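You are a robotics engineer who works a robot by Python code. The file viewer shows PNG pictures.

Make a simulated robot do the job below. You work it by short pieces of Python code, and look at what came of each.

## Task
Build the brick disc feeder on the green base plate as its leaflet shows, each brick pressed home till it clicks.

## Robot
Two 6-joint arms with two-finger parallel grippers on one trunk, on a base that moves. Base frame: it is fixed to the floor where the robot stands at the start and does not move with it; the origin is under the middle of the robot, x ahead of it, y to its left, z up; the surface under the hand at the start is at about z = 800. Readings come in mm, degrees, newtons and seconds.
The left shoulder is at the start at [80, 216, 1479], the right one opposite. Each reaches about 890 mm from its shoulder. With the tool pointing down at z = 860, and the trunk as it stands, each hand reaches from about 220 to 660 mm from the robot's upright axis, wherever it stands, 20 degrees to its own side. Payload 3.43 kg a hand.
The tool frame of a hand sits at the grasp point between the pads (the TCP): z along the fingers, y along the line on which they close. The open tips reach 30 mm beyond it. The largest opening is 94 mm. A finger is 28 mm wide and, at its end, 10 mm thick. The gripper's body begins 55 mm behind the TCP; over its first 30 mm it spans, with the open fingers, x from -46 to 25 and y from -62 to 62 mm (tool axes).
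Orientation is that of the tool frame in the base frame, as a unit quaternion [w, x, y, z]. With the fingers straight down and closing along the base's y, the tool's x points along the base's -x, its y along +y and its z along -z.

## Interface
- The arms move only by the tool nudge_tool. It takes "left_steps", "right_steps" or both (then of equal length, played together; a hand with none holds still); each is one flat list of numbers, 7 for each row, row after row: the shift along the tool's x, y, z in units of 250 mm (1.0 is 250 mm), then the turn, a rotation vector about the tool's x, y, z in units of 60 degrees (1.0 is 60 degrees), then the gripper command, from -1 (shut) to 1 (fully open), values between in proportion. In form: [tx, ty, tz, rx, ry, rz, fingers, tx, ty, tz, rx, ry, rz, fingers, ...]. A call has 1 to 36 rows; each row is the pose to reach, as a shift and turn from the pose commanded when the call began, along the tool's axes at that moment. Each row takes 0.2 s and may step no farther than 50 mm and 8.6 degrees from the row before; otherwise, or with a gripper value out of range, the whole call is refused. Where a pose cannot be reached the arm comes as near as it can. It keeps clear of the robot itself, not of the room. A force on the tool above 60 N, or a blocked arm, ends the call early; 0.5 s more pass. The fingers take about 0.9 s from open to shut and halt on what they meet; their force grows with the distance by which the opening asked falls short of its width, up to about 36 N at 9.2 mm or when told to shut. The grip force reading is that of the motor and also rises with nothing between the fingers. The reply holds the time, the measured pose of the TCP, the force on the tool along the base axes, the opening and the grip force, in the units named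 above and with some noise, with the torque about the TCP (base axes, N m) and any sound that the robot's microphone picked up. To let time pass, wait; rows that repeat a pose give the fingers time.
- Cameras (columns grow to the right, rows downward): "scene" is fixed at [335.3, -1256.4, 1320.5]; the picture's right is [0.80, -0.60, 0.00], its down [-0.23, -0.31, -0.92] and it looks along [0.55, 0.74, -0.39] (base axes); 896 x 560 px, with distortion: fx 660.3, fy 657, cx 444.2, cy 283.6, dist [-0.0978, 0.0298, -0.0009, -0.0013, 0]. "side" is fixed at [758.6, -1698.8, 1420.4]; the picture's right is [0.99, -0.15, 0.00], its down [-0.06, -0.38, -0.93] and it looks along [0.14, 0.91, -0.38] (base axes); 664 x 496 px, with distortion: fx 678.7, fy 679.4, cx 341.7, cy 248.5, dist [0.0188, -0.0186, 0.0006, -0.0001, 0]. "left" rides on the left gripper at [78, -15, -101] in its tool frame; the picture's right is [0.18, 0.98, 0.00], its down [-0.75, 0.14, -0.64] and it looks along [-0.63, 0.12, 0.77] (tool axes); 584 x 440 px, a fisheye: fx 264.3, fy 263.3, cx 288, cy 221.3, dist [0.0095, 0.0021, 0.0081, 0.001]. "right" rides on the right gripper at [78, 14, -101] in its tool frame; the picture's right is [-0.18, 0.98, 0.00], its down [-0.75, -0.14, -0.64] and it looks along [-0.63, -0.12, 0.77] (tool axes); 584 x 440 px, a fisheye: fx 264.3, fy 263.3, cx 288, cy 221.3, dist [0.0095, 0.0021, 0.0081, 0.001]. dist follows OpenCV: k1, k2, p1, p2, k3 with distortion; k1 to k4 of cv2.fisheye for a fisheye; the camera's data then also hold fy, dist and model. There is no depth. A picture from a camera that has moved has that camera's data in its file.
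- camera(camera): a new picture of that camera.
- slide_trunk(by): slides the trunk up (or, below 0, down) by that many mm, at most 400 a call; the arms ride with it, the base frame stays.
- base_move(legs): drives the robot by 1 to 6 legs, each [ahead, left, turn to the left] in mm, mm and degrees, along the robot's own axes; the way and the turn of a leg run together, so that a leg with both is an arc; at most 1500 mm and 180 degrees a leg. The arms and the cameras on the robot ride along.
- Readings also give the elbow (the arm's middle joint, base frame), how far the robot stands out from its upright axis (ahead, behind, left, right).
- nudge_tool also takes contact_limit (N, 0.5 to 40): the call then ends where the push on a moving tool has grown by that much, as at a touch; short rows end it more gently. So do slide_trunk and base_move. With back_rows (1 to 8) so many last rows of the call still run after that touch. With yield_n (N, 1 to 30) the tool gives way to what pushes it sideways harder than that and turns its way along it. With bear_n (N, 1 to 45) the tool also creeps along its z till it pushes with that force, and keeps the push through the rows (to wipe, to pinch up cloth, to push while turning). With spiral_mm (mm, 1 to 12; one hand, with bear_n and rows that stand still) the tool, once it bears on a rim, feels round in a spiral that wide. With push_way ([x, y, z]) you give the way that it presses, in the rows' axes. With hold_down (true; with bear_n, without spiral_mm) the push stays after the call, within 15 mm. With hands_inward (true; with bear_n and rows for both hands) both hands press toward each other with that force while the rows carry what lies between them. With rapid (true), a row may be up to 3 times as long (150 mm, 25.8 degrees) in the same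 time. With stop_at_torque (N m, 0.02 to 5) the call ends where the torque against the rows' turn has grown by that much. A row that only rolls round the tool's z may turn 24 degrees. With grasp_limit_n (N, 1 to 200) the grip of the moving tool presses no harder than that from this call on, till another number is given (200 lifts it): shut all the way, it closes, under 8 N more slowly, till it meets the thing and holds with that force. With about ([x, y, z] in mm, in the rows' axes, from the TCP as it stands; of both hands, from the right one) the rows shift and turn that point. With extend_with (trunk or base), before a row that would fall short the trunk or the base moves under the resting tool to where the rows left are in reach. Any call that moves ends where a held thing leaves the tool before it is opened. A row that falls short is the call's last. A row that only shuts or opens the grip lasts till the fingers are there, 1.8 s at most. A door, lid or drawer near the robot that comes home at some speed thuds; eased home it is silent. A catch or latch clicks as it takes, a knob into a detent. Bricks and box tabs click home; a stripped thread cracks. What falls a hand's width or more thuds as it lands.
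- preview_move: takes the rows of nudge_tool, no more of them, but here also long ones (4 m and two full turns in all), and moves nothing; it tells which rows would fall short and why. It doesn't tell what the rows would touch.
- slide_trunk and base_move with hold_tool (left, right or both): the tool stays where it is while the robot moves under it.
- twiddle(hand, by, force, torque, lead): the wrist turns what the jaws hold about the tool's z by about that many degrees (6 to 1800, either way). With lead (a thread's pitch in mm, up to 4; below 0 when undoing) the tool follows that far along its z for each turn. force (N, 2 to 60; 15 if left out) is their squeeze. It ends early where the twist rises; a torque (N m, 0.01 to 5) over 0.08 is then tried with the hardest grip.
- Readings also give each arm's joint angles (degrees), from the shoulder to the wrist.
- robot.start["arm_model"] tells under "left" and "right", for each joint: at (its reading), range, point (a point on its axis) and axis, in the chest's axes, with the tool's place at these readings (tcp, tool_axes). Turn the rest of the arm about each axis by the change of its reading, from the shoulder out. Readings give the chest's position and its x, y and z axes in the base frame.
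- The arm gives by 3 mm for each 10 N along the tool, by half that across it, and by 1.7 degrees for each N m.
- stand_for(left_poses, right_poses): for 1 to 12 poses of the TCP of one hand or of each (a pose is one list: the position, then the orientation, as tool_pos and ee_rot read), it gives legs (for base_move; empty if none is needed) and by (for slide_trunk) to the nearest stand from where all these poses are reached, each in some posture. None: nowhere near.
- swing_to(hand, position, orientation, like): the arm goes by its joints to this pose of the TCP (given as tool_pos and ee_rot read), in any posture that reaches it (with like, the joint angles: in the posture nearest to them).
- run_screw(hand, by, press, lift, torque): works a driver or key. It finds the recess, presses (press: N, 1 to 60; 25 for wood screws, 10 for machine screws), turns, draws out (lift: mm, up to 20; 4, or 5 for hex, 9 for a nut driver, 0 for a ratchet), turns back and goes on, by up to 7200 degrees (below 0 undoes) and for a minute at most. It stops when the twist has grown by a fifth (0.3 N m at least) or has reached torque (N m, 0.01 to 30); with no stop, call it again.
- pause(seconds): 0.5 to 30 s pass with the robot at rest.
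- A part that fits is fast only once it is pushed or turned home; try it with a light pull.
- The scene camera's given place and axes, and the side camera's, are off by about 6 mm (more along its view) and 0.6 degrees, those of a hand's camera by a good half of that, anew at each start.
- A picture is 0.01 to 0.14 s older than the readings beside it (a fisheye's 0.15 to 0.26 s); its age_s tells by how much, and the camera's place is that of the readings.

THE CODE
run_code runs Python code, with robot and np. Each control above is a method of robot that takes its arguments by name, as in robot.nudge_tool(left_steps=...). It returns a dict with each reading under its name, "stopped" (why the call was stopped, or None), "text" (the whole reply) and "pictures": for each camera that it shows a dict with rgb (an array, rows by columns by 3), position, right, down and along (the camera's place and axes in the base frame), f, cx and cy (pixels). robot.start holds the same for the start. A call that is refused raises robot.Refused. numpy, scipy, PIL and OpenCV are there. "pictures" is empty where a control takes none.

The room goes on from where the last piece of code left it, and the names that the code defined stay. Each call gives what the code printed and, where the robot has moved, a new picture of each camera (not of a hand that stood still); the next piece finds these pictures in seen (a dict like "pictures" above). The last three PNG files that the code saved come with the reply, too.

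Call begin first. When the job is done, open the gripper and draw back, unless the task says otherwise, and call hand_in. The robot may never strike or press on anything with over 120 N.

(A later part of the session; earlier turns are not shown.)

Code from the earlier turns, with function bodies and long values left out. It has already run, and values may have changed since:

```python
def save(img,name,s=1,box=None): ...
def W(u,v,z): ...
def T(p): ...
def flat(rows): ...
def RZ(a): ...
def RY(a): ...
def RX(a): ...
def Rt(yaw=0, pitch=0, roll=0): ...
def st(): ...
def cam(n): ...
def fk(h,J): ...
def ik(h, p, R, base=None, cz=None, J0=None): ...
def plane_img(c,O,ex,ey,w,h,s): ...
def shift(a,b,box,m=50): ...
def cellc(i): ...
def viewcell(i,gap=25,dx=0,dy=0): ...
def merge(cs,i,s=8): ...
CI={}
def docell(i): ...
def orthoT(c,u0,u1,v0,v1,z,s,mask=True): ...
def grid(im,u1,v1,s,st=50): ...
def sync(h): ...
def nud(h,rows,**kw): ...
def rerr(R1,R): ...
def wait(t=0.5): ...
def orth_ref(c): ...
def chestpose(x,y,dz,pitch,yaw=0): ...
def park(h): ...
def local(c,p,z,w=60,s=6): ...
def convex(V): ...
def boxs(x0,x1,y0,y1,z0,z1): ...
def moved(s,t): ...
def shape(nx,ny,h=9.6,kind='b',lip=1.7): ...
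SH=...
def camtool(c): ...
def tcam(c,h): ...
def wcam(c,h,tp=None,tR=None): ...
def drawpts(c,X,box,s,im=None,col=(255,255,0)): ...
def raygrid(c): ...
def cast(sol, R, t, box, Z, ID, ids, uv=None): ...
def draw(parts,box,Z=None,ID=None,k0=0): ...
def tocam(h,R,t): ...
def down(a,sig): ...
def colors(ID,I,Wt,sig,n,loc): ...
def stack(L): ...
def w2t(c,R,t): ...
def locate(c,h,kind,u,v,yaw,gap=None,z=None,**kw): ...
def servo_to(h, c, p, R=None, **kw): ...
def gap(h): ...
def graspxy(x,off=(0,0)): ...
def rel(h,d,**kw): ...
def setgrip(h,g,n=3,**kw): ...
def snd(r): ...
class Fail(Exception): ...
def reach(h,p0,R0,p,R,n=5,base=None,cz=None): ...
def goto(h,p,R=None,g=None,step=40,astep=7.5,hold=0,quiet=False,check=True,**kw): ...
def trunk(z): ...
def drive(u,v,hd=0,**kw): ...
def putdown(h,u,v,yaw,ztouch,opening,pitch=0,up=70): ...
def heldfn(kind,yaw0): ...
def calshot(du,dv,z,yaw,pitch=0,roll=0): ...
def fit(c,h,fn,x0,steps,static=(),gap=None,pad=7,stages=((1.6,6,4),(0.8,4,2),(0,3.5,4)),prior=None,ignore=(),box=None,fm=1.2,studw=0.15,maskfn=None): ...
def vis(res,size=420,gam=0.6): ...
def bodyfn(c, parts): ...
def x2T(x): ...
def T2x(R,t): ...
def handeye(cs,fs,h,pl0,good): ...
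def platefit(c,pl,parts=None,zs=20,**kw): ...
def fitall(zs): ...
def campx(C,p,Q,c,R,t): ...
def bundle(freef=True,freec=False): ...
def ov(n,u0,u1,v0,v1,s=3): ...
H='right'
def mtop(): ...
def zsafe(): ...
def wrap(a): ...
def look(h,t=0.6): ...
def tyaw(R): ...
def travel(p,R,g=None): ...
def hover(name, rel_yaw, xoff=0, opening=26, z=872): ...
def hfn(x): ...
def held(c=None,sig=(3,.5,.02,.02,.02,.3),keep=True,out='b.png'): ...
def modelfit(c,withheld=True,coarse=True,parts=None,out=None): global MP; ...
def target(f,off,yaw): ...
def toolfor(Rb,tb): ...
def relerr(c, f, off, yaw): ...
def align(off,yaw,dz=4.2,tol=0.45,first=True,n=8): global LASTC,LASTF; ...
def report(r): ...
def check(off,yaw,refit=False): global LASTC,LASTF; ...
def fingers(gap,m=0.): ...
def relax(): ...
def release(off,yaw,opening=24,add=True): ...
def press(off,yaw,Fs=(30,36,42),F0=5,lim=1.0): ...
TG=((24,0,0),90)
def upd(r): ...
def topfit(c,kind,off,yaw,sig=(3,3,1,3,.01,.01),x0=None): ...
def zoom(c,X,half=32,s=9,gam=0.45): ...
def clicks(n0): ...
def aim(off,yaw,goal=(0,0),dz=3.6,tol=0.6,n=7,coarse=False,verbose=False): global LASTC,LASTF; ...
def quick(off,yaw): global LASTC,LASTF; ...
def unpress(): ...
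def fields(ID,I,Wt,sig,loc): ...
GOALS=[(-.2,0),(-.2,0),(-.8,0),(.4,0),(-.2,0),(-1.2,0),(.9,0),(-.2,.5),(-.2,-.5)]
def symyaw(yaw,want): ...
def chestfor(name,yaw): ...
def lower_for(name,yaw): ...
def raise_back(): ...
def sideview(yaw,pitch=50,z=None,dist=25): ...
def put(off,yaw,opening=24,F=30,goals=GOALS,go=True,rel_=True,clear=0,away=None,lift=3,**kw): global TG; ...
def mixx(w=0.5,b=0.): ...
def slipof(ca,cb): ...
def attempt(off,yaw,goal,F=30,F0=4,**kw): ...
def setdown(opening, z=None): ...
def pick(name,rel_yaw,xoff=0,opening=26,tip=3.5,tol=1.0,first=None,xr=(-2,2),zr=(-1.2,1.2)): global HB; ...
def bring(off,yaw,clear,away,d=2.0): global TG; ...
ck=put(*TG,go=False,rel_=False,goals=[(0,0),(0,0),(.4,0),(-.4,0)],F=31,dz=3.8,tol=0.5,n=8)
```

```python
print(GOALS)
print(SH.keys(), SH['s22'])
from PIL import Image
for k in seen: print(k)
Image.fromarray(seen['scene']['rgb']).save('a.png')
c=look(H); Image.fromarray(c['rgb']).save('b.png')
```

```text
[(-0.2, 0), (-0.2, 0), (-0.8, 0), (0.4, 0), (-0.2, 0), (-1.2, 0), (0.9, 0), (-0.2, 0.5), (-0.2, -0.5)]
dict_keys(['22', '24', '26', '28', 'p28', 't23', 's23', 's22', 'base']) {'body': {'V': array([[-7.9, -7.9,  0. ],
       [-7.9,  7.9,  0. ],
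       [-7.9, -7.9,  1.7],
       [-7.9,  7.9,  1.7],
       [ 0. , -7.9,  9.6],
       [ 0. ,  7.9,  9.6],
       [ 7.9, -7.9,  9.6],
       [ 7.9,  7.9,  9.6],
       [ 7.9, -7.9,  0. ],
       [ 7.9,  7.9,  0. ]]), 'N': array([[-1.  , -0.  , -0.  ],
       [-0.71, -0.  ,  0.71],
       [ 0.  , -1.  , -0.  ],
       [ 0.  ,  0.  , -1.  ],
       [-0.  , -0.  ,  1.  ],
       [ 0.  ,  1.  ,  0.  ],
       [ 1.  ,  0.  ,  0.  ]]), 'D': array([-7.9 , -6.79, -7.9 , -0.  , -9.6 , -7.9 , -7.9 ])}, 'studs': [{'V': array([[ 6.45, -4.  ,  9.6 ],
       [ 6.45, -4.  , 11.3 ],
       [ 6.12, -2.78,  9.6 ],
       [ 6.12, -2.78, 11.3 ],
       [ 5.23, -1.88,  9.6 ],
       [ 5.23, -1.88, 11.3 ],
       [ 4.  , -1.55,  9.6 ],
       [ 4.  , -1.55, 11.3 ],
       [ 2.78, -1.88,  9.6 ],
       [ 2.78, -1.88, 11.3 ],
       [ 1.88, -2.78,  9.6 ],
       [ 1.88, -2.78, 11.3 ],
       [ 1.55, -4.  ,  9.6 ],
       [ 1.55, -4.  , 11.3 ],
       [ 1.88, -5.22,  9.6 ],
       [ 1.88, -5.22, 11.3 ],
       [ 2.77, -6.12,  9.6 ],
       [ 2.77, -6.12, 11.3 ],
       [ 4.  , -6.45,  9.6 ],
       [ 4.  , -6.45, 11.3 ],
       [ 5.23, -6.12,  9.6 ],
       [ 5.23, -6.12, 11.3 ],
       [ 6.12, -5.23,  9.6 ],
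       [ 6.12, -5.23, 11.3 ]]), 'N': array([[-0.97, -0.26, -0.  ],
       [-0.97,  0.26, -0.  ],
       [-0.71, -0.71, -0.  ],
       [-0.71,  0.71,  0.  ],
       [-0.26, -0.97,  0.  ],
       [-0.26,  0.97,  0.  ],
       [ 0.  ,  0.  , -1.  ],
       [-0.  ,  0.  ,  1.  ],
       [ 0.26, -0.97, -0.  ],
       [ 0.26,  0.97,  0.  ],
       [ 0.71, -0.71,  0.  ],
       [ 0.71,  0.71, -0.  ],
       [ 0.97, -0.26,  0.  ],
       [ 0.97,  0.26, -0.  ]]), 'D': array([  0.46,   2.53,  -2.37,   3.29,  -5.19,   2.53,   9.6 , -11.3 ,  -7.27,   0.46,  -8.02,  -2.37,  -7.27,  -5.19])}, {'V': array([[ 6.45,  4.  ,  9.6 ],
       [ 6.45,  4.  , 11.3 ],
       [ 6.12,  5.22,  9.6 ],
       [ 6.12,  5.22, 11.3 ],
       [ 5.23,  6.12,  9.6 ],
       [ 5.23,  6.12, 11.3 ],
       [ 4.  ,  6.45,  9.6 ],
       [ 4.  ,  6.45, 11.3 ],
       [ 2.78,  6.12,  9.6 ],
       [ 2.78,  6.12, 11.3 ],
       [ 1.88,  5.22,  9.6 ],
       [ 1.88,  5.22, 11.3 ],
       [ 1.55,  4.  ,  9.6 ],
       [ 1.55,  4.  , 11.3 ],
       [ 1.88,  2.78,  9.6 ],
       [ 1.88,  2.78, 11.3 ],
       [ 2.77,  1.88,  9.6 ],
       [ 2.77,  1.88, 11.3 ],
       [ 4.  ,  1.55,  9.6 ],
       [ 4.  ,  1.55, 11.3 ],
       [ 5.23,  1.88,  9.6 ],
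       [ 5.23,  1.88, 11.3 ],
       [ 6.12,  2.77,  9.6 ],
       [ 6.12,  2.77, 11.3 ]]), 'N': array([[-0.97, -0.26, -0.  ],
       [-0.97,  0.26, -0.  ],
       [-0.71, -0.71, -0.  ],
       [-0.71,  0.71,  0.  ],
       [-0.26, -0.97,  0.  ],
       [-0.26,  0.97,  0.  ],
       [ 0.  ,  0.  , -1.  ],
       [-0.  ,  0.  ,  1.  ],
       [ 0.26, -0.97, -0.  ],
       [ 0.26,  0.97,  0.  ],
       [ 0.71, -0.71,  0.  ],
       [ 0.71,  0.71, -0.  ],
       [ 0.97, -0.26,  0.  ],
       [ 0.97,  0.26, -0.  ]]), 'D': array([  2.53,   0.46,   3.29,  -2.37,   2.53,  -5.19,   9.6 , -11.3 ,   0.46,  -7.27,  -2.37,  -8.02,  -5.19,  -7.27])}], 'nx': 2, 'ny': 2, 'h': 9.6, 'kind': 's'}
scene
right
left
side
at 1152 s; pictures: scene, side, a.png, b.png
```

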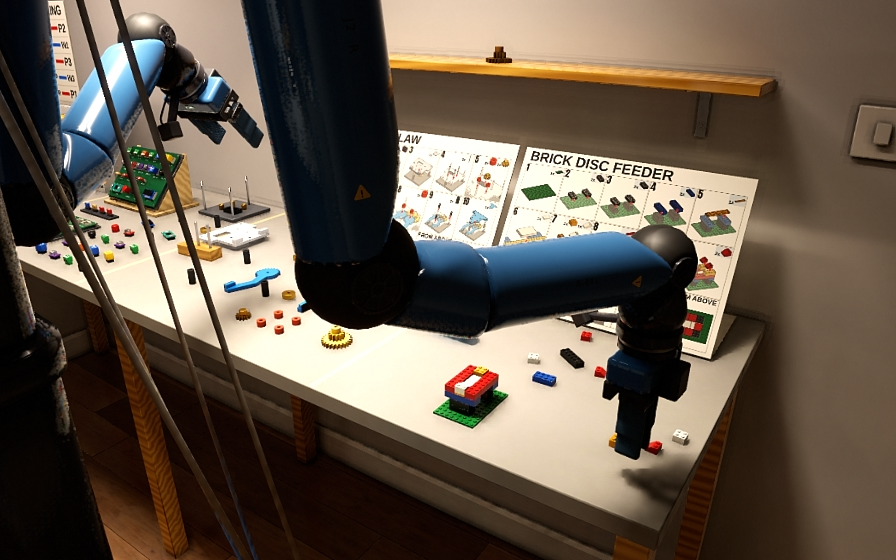

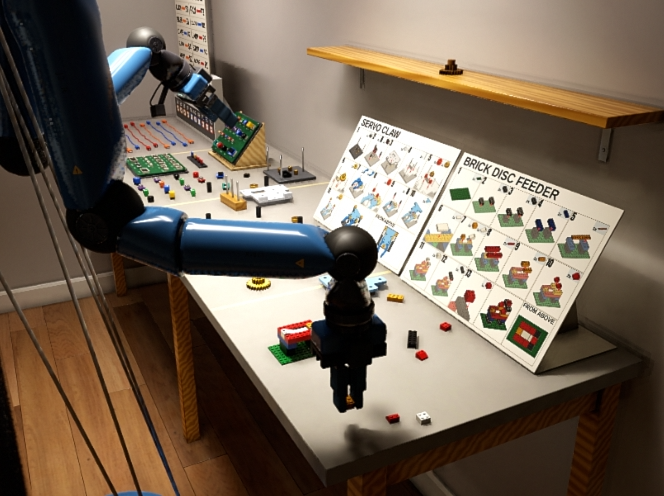

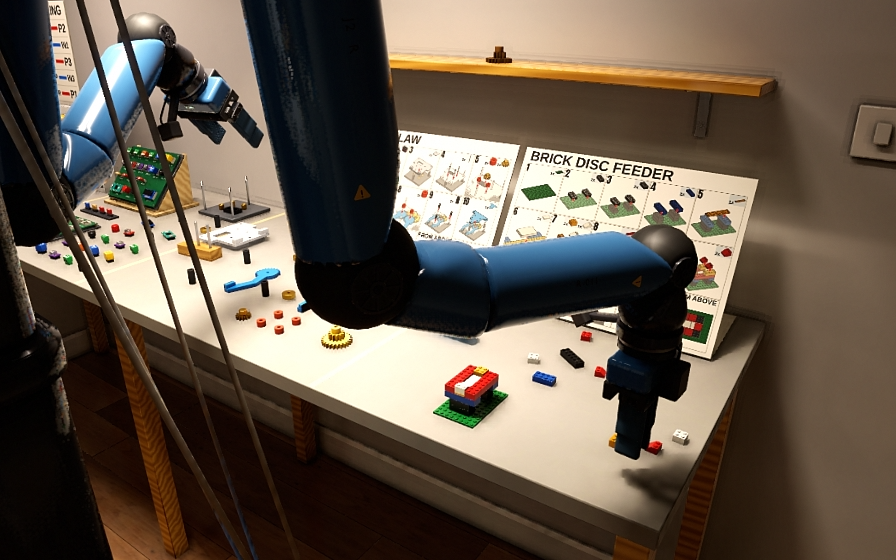

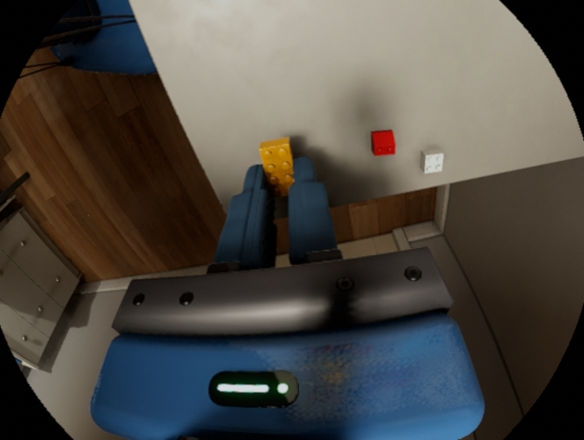

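```python
mixx(); yw=symyaw(0,0); print(yw,HB)
G=[(a,b-0.15) for a,b in GOALS]
ck=put((16,16,38.4),yw,opening=23,F=30,goals=G,rel_=False,dz=5.5,lift=4.5,tol=0.5,n=9); print(ck)
```

```text
0 {'name': 'y24A', 'kind': '24', 'ry': -180, 'x': array([ 9.12, -0.12, 33.06, -0.  , -0.  , -0.05]), 'pre': array([ 9.44, -0.26, 33.06])}
tool yaw 0.7
try 2 hover [-0.38 -0.06  5.54  0.26] touch [ 0.17 -0.58  1.63  0.19] 3.19
   >> 1165.0 heard: click
   press 30 [-0.29 -0.16 -0.38 -0.  ] [-3.36, -4.38, 29.64] slip 0.26
1
at 1166 s; pictures: scene, right, side, a.png
```

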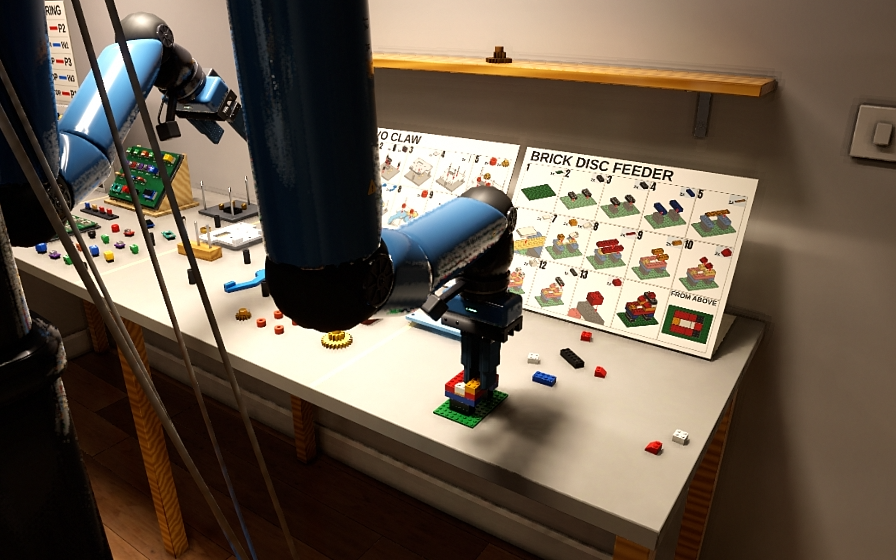

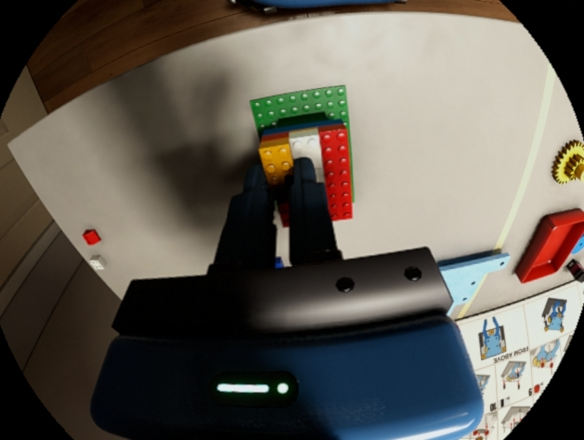

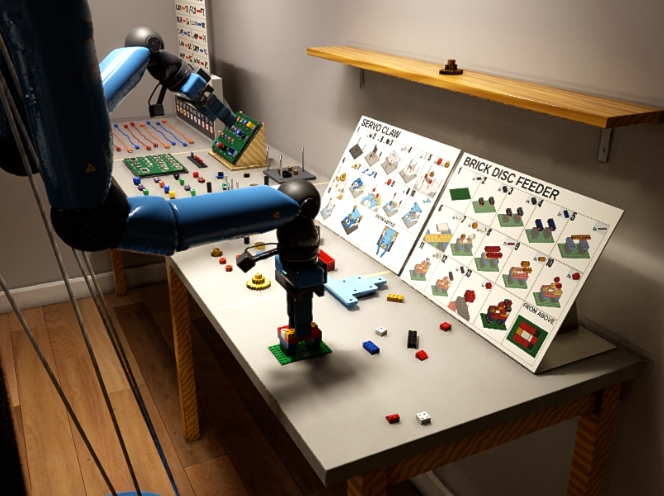

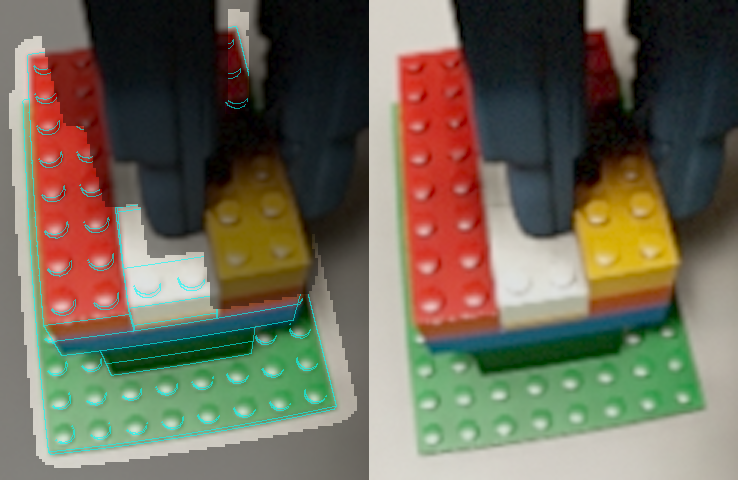

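```python
c,f=release(*TG,opening=23)
for yw in (-45,135): 
    try: print(yw,chestfor('y24B',yw))
    except Exception as e: print(yw,e)
```

```text
relaxed [-0.13, -0.18, 2.63]
model [ 590.74 -889.73  799.78  180.38    0.01    0.01] rms 10.5
-45 1340
135 1340
at 1172 s; pictures: scene, right, side, c.png
```

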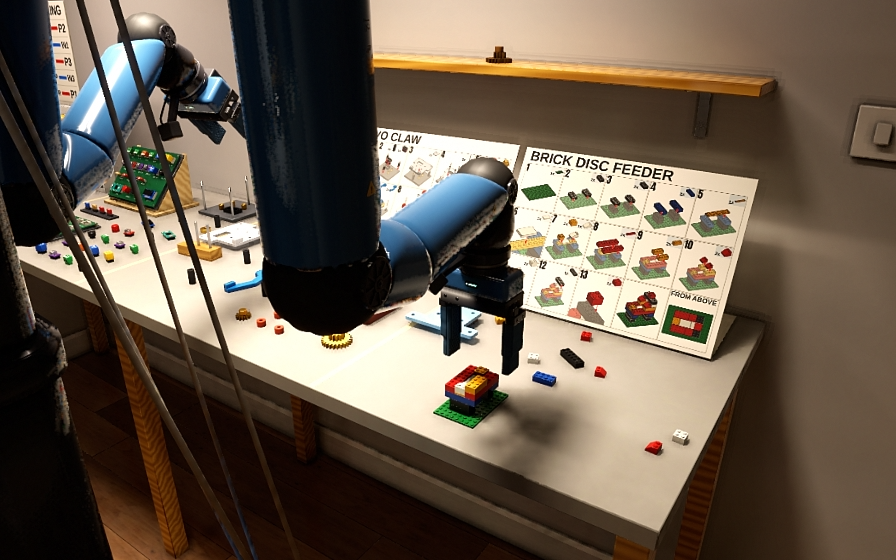

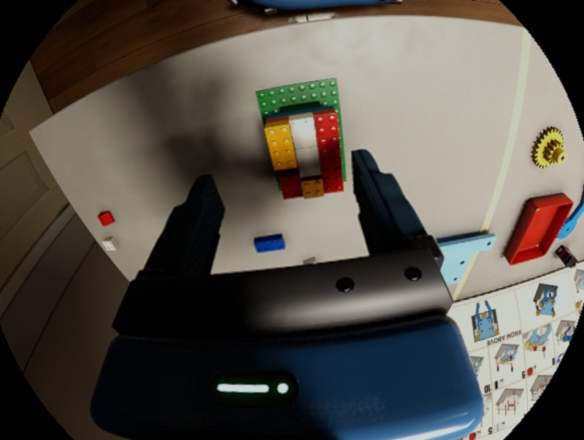

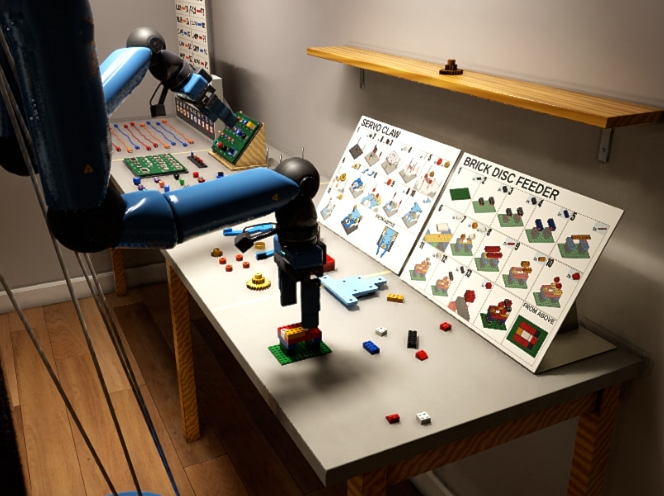

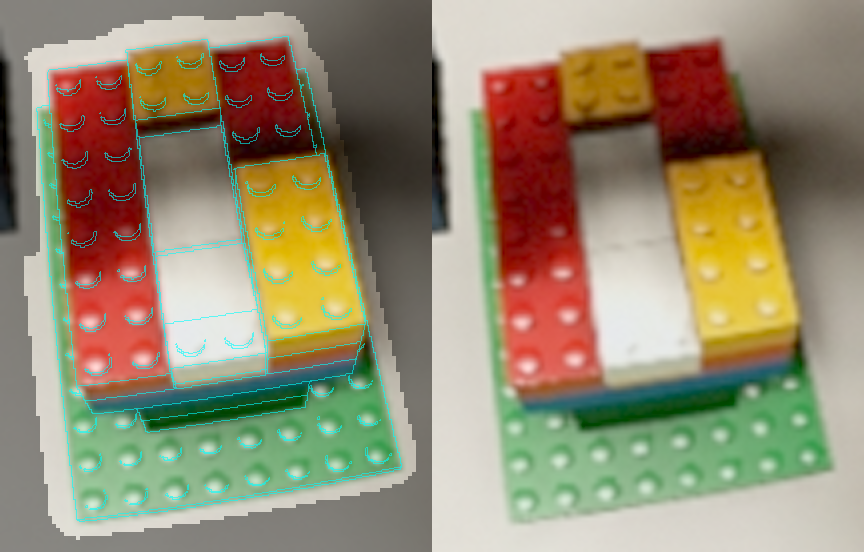

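```python
lower_for('y24B',-45)
first=hover('y24B',0,xoff=10,opening=24); save(vis(first[1],400),'a.png'); print(st())
```

```text
chest 1340
hover y24B [ 843.11 -797.29  -44.49] moved [ 3.11 -3.29  0.51] rms 9.2 [216. 150.  11.]
base uv [ 187.17 -736.94] hd -0.6 chest z 1340.7 out [708.0, 402.0, 396.0, 364.0]
left [ 615.56 -399.59  985.4 ] ypr [ 10.05 -44.64   0.13] gap 70.6 gf 0.0 F [-0.7, 0.7, -0.1] J [26.9, -15.4, 0.0, 139.9, 11.1, -81.0, -13.3]
right [ 845.39 -798.95  868.5 ] ypr [-45.23  -0.25  -0.06] gap 43.7 gf 0.0 F [-0.4, -0.1, 0.2] J [-15.9, 44.6, 0.0, 46.0, -0.2, -90.6, 60.3]
None
at 1179 s; pictures: scene, right, left, side, a.png
```

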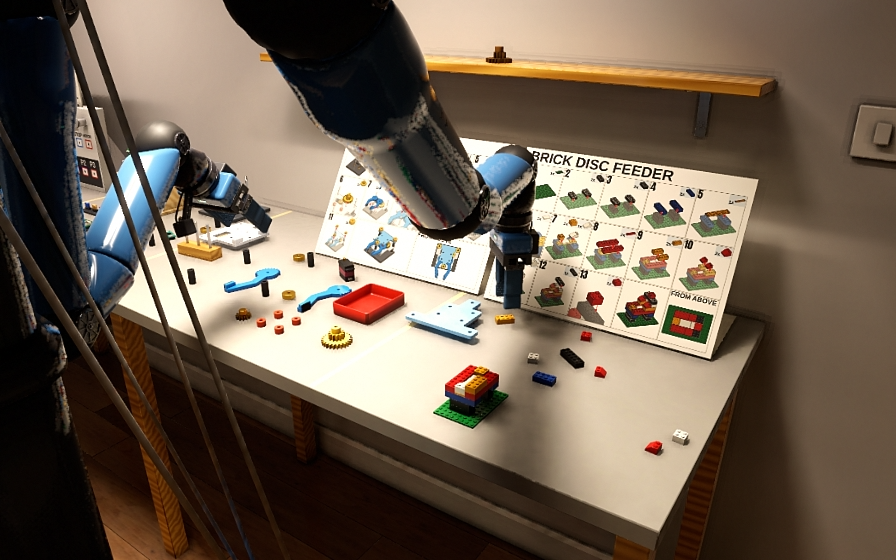

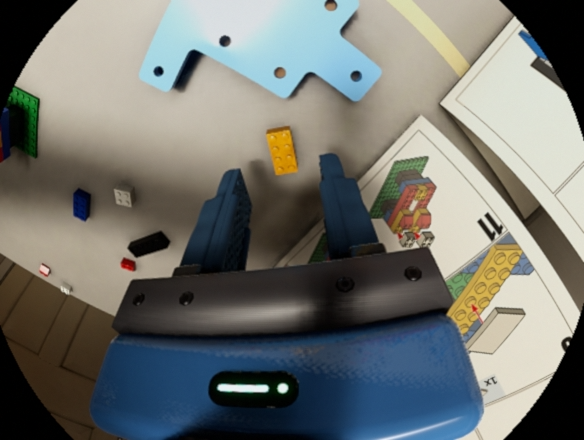

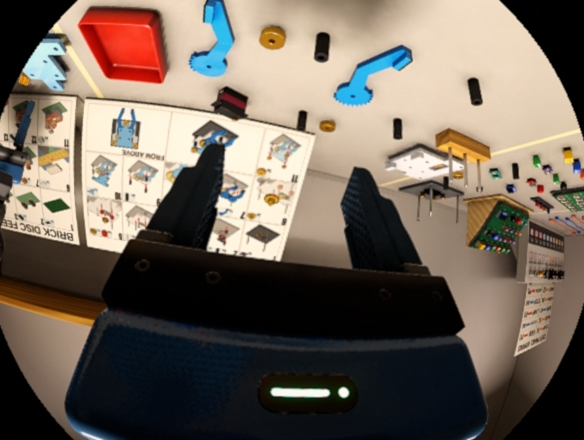

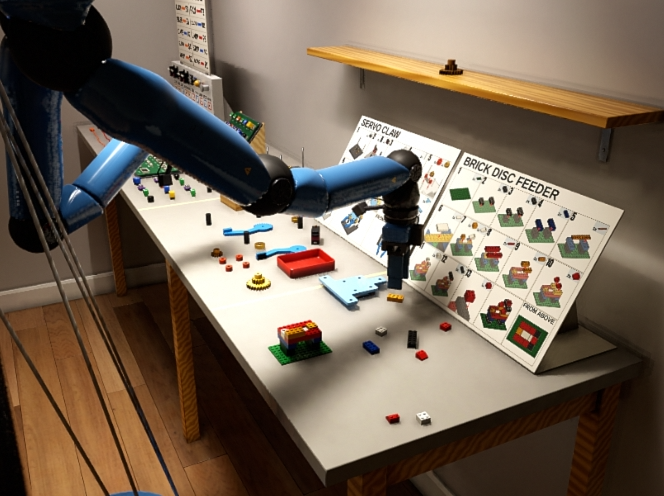

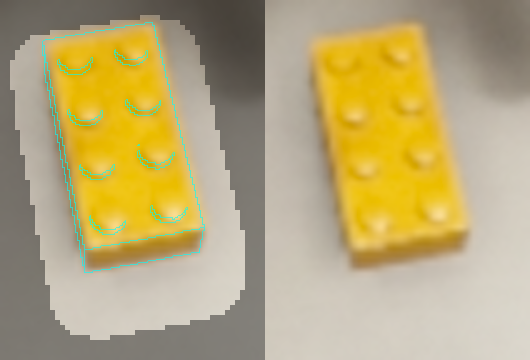

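```python
import cv2
def ray_fixed(name,px):
    P=seen[name]; K=np.array([[P['f'],0,P['cx']],[0,P.get('fy',P['f']),P['cy']],[0,0,1]])
    n=cv2.undistortPoints(np.array([[px]],float),K,np.array(P['dist'],float))[0,0]
    d=np.array(P['right'])*n[0]+np.array(P['down'])*n[1]+np.array(P['along']); return np.array(P['position'],float),d/np.linalg.norm(d)
def tri2(a,b):
    A=np.zeros((3,3)); B=np.zeros(3)
    for o,d in (a,b):
        M=np.eye(3)-np.outer(d,d); A+=M; B+=M@o
    return np.linalg.solve(A,B)
for a,b in [((758,179),(623,209)),((712,358),(536,373))]:
    print(T(tri2(ray_fixed('scene',a),ray_fixed('side',b))))
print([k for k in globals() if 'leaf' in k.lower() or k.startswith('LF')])
```

```text
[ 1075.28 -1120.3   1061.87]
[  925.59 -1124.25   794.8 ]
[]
at 1179 s; pictures: none, as the robot has not moved
```

```python
g=pick('y24B',0,xoff=10,opening=26,tip=3,first=first,xr=(-1.5,1.5),zr=(-0.7,1.0)); print(HB)
```

```text
aligned 1 [ 0.08 -0.56  2.05] rms 7.9
before closing [10.03 -0.14 32.79] dyaw -0.5 rms 8.7
gap 14.9 35.6 [0.3, 0.1, -1.3]
held [ 9.79 -0.16 32.79  0.   -0.    0.05] sd [0.06 0.06 0.02] rms 6.5 gap 14.9
{'name': 'y24B', 'kind': '24', 'ry': 0, 'x': array([ 9.79, -0.16, 32.79,  0.  , -0.  ,  0.05]), 'pre': array([10.03, -0.14, 32.79])}
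at 1187 s; pictures: scene, right, side, b.png
```

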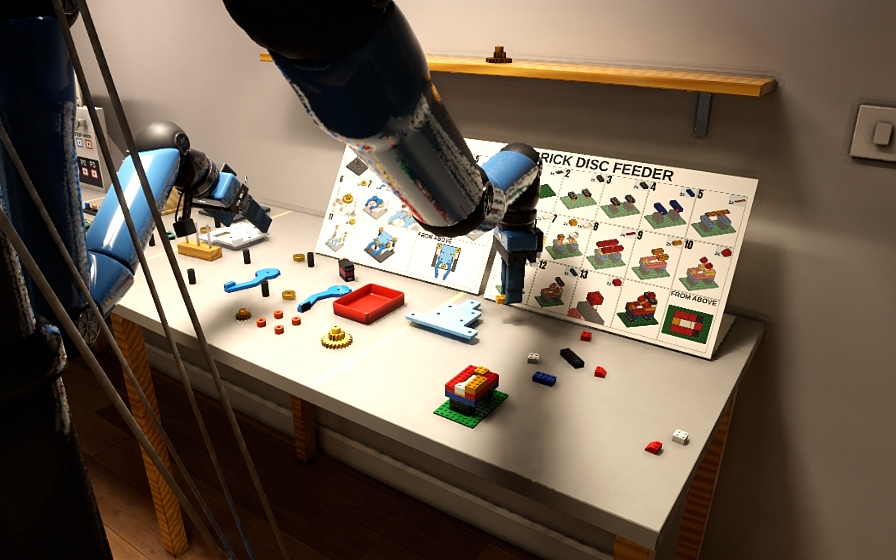

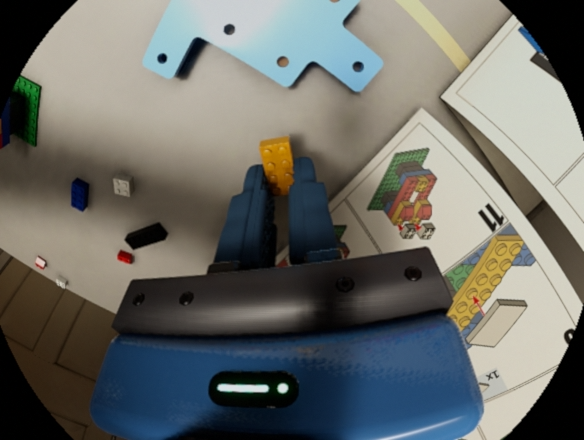

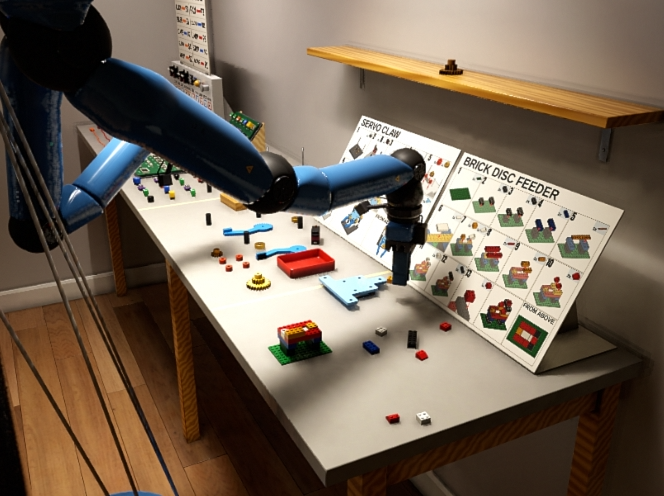

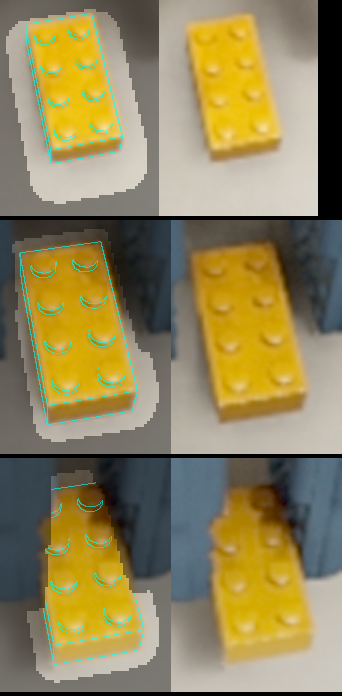

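```python
mixx(); travel(W(770,-820,zsafe()),Rt(-20)); raise_back()
yw=symyaw(0,0); print(yw,HB)
G=[(a,b+0.15) for a,b in GOALS]
ck=put((16,-16,38.4),yw,opening=22,F=30,goals=G,rel_=False,dz=5.5,lift=4.5,tol=0.5,n=9); print(ck)
```

```text
180 {'name': 'y24B', 'kind': '24', 'ry': 0, 'x': array([ 9.91, -0.12, 32.79,  0.  , -0.  ,  0.05]), 'pre': array([10.03, -0.14, 32.79])}
tool yaw 0.2
goto off right 7.1 0.2
try 4 hover [-0.06  0.15  4.85 -0.11] touch [ 0.3  -0.21  1.56 -0.33] 3.16
   press 30 [ 0.27 -0.09  1.52 -0.3 ] [-2.82, -4.47, 29.95] slip 0.03
relaxed [0.05, -0.29, 2.86]
try 6 hover [-0.34  0.28  4.67  0.35] touch [-0.34 -0.02  1.12  0.11] 2.76
   >> 1221.0 heard: click
   press 30 [-0.39  0.12 -0.39  0.03] [-2.35, -3.11, 28.88] slip 0.34
1
at 1222 s; pictures: scene, right, left, side, a.png
```

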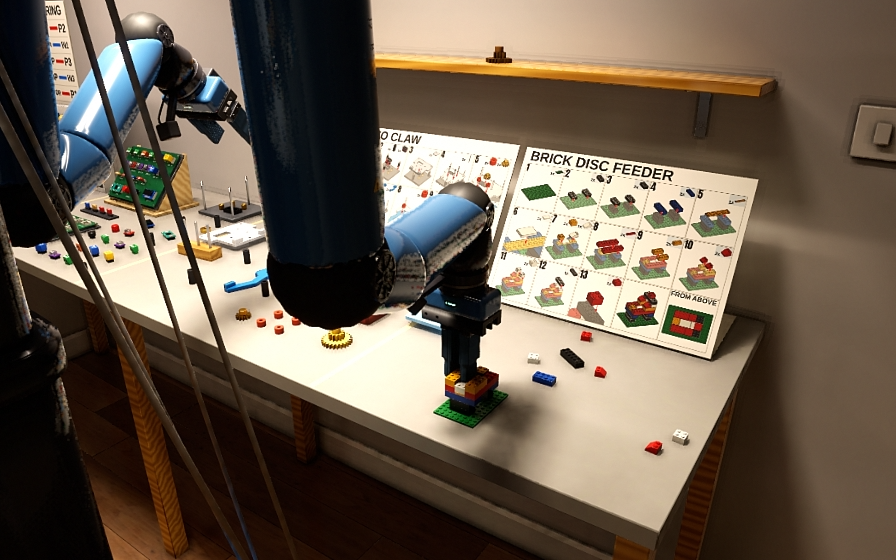

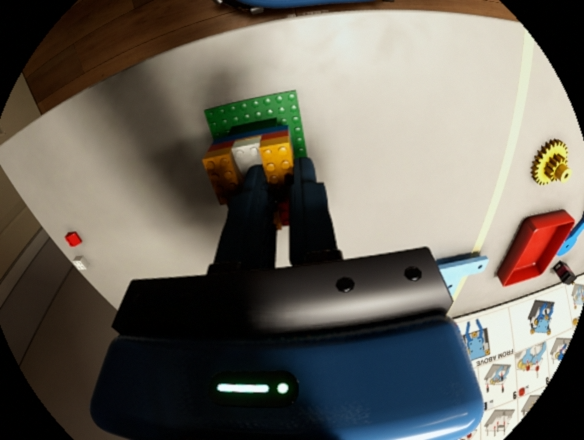

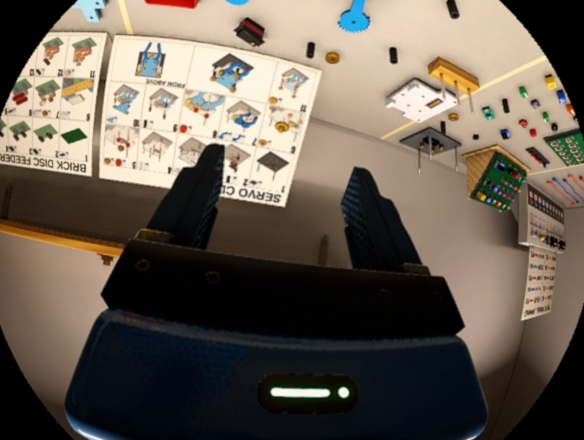

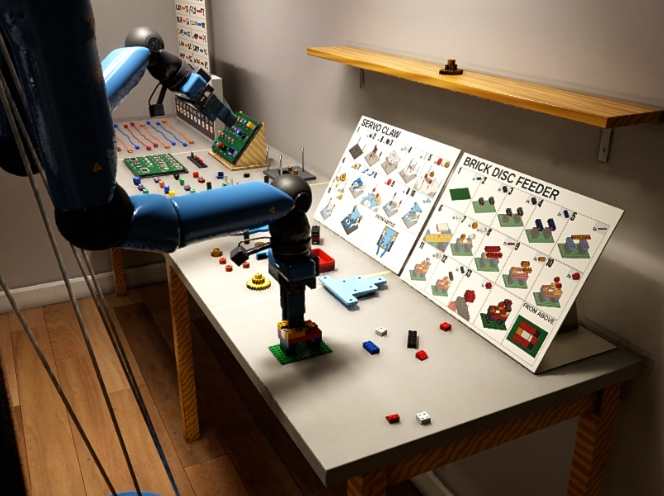

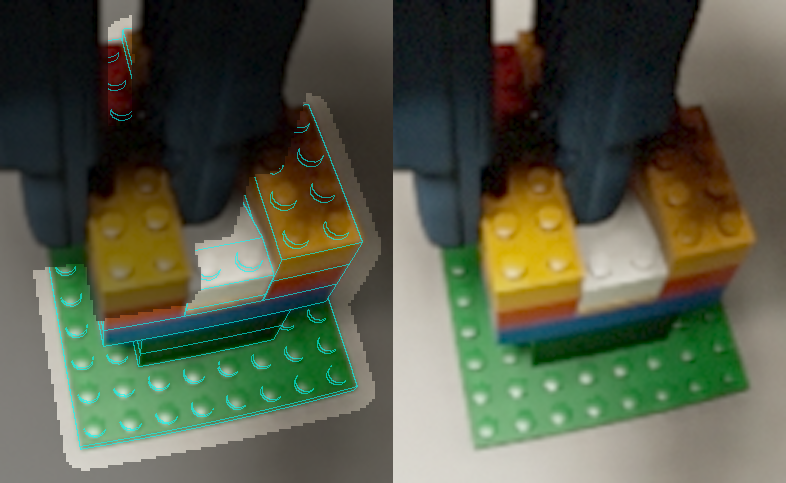

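```python
c,f=release(*TG,opening=22)
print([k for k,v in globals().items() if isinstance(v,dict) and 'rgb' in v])
import os; print([x for x in os.listdir('.') if x.endswith('png') or x.endswith('pkl')])
print(chestfor('rsA',-80))
```

```text
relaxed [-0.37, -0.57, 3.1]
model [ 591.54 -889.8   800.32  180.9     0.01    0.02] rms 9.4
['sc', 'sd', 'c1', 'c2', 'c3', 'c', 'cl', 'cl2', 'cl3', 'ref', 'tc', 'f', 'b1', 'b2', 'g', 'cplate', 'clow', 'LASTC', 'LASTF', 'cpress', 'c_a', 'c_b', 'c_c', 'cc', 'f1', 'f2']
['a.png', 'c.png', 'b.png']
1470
at 1228 s; pictures: scene, right, side, c.png
```

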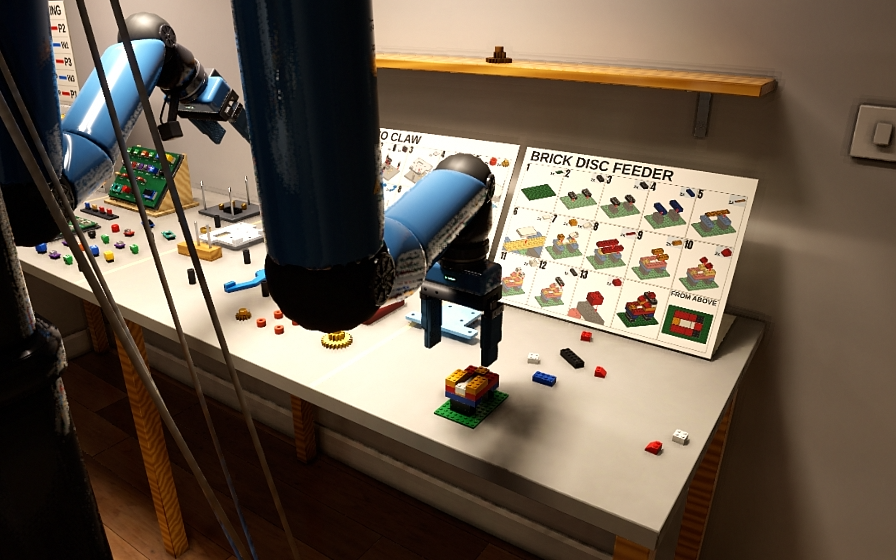

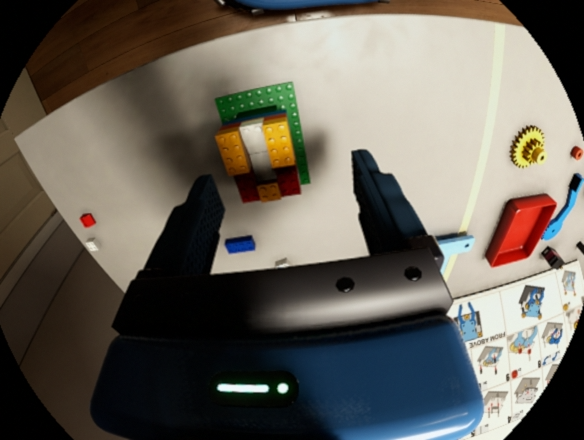

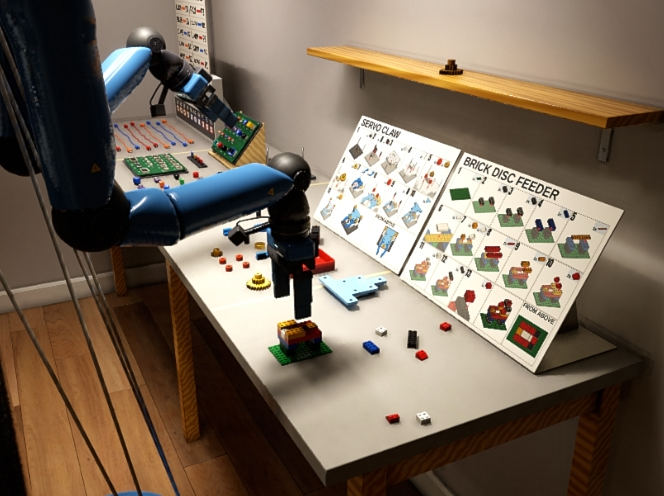

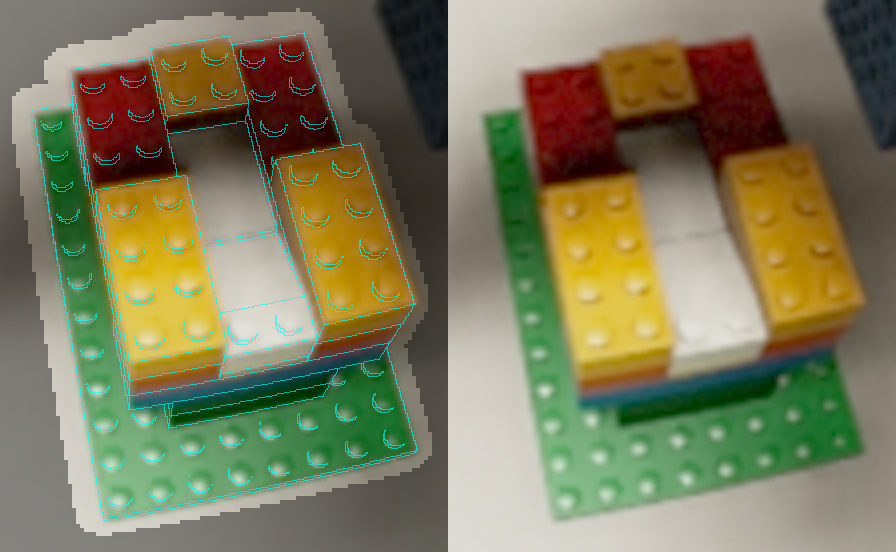

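```python
ims=[]
for k in ['c1','c2','c3','cl','cl2','cl3']:
    v=globals()[k]; print(k,v['rgb'].shape, T(np.array(v['position'])) if 'position' in v else list(v.keys()))
    ims.append(np.array(Image.fromarray(v['rgb']).resize((438,330))))
Image.fromarray(np.vstack([np.hstack(ims[:3]),np.hstack(ims[3:])])).save('a.png')
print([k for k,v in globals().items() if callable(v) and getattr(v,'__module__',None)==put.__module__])
```

```text
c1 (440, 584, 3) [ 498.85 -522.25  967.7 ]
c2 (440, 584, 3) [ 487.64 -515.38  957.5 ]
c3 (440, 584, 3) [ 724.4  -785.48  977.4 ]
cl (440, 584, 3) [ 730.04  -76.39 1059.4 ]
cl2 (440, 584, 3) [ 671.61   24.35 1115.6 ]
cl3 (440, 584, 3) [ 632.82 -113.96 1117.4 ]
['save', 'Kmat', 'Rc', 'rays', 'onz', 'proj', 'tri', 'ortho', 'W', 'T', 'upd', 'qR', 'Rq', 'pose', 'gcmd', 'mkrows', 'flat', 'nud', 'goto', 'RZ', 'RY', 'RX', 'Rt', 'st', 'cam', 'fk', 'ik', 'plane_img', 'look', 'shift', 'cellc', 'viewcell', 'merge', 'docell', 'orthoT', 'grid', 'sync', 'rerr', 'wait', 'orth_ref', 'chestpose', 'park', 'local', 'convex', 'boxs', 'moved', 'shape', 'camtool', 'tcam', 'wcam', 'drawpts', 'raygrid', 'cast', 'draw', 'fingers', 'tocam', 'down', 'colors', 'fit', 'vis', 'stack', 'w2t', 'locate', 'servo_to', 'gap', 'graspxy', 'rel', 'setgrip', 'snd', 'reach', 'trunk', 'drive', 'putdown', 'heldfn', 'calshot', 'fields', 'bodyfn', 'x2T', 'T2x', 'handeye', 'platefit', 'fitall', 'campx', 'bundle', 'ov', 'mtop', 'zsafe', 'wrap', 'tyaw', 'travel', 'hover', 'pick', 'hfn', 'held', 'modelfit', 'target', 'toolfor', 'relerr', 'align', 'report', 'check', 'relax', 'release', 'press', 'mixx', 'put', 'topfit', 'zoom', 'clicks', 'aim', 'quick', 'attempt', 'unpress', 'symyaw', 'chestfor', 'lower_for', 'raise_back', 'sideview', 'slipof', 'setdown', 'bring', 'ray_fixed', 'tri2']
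at 1228 s; pictures: a.png
```

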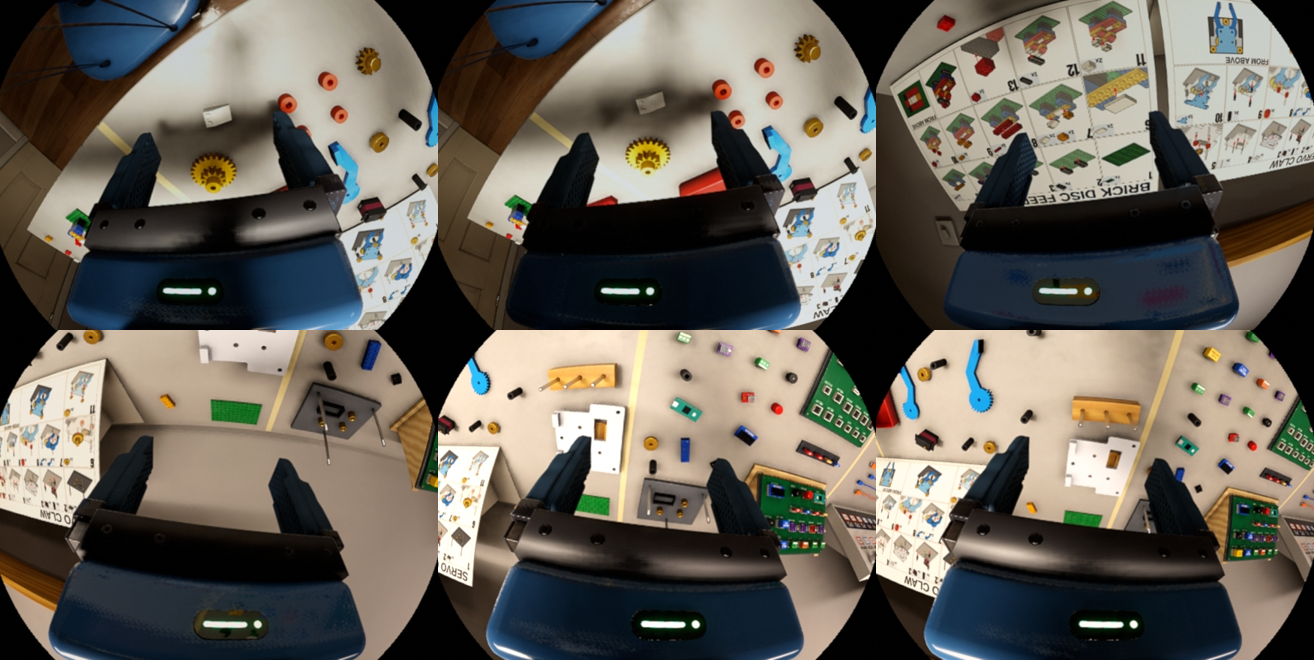

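```python
Image.fromarray(np.hstack([CI[10],CI[11]])).save('a.png')
Image.fromarray(np.hstack([CI[12],CI[13]])).save('b.png')
Image.fromarray(np.hstack([CI[14],CI[15]])).save('c.png')
```

```text
at 1228 s; pictures: a.png, b.png, c.png
```

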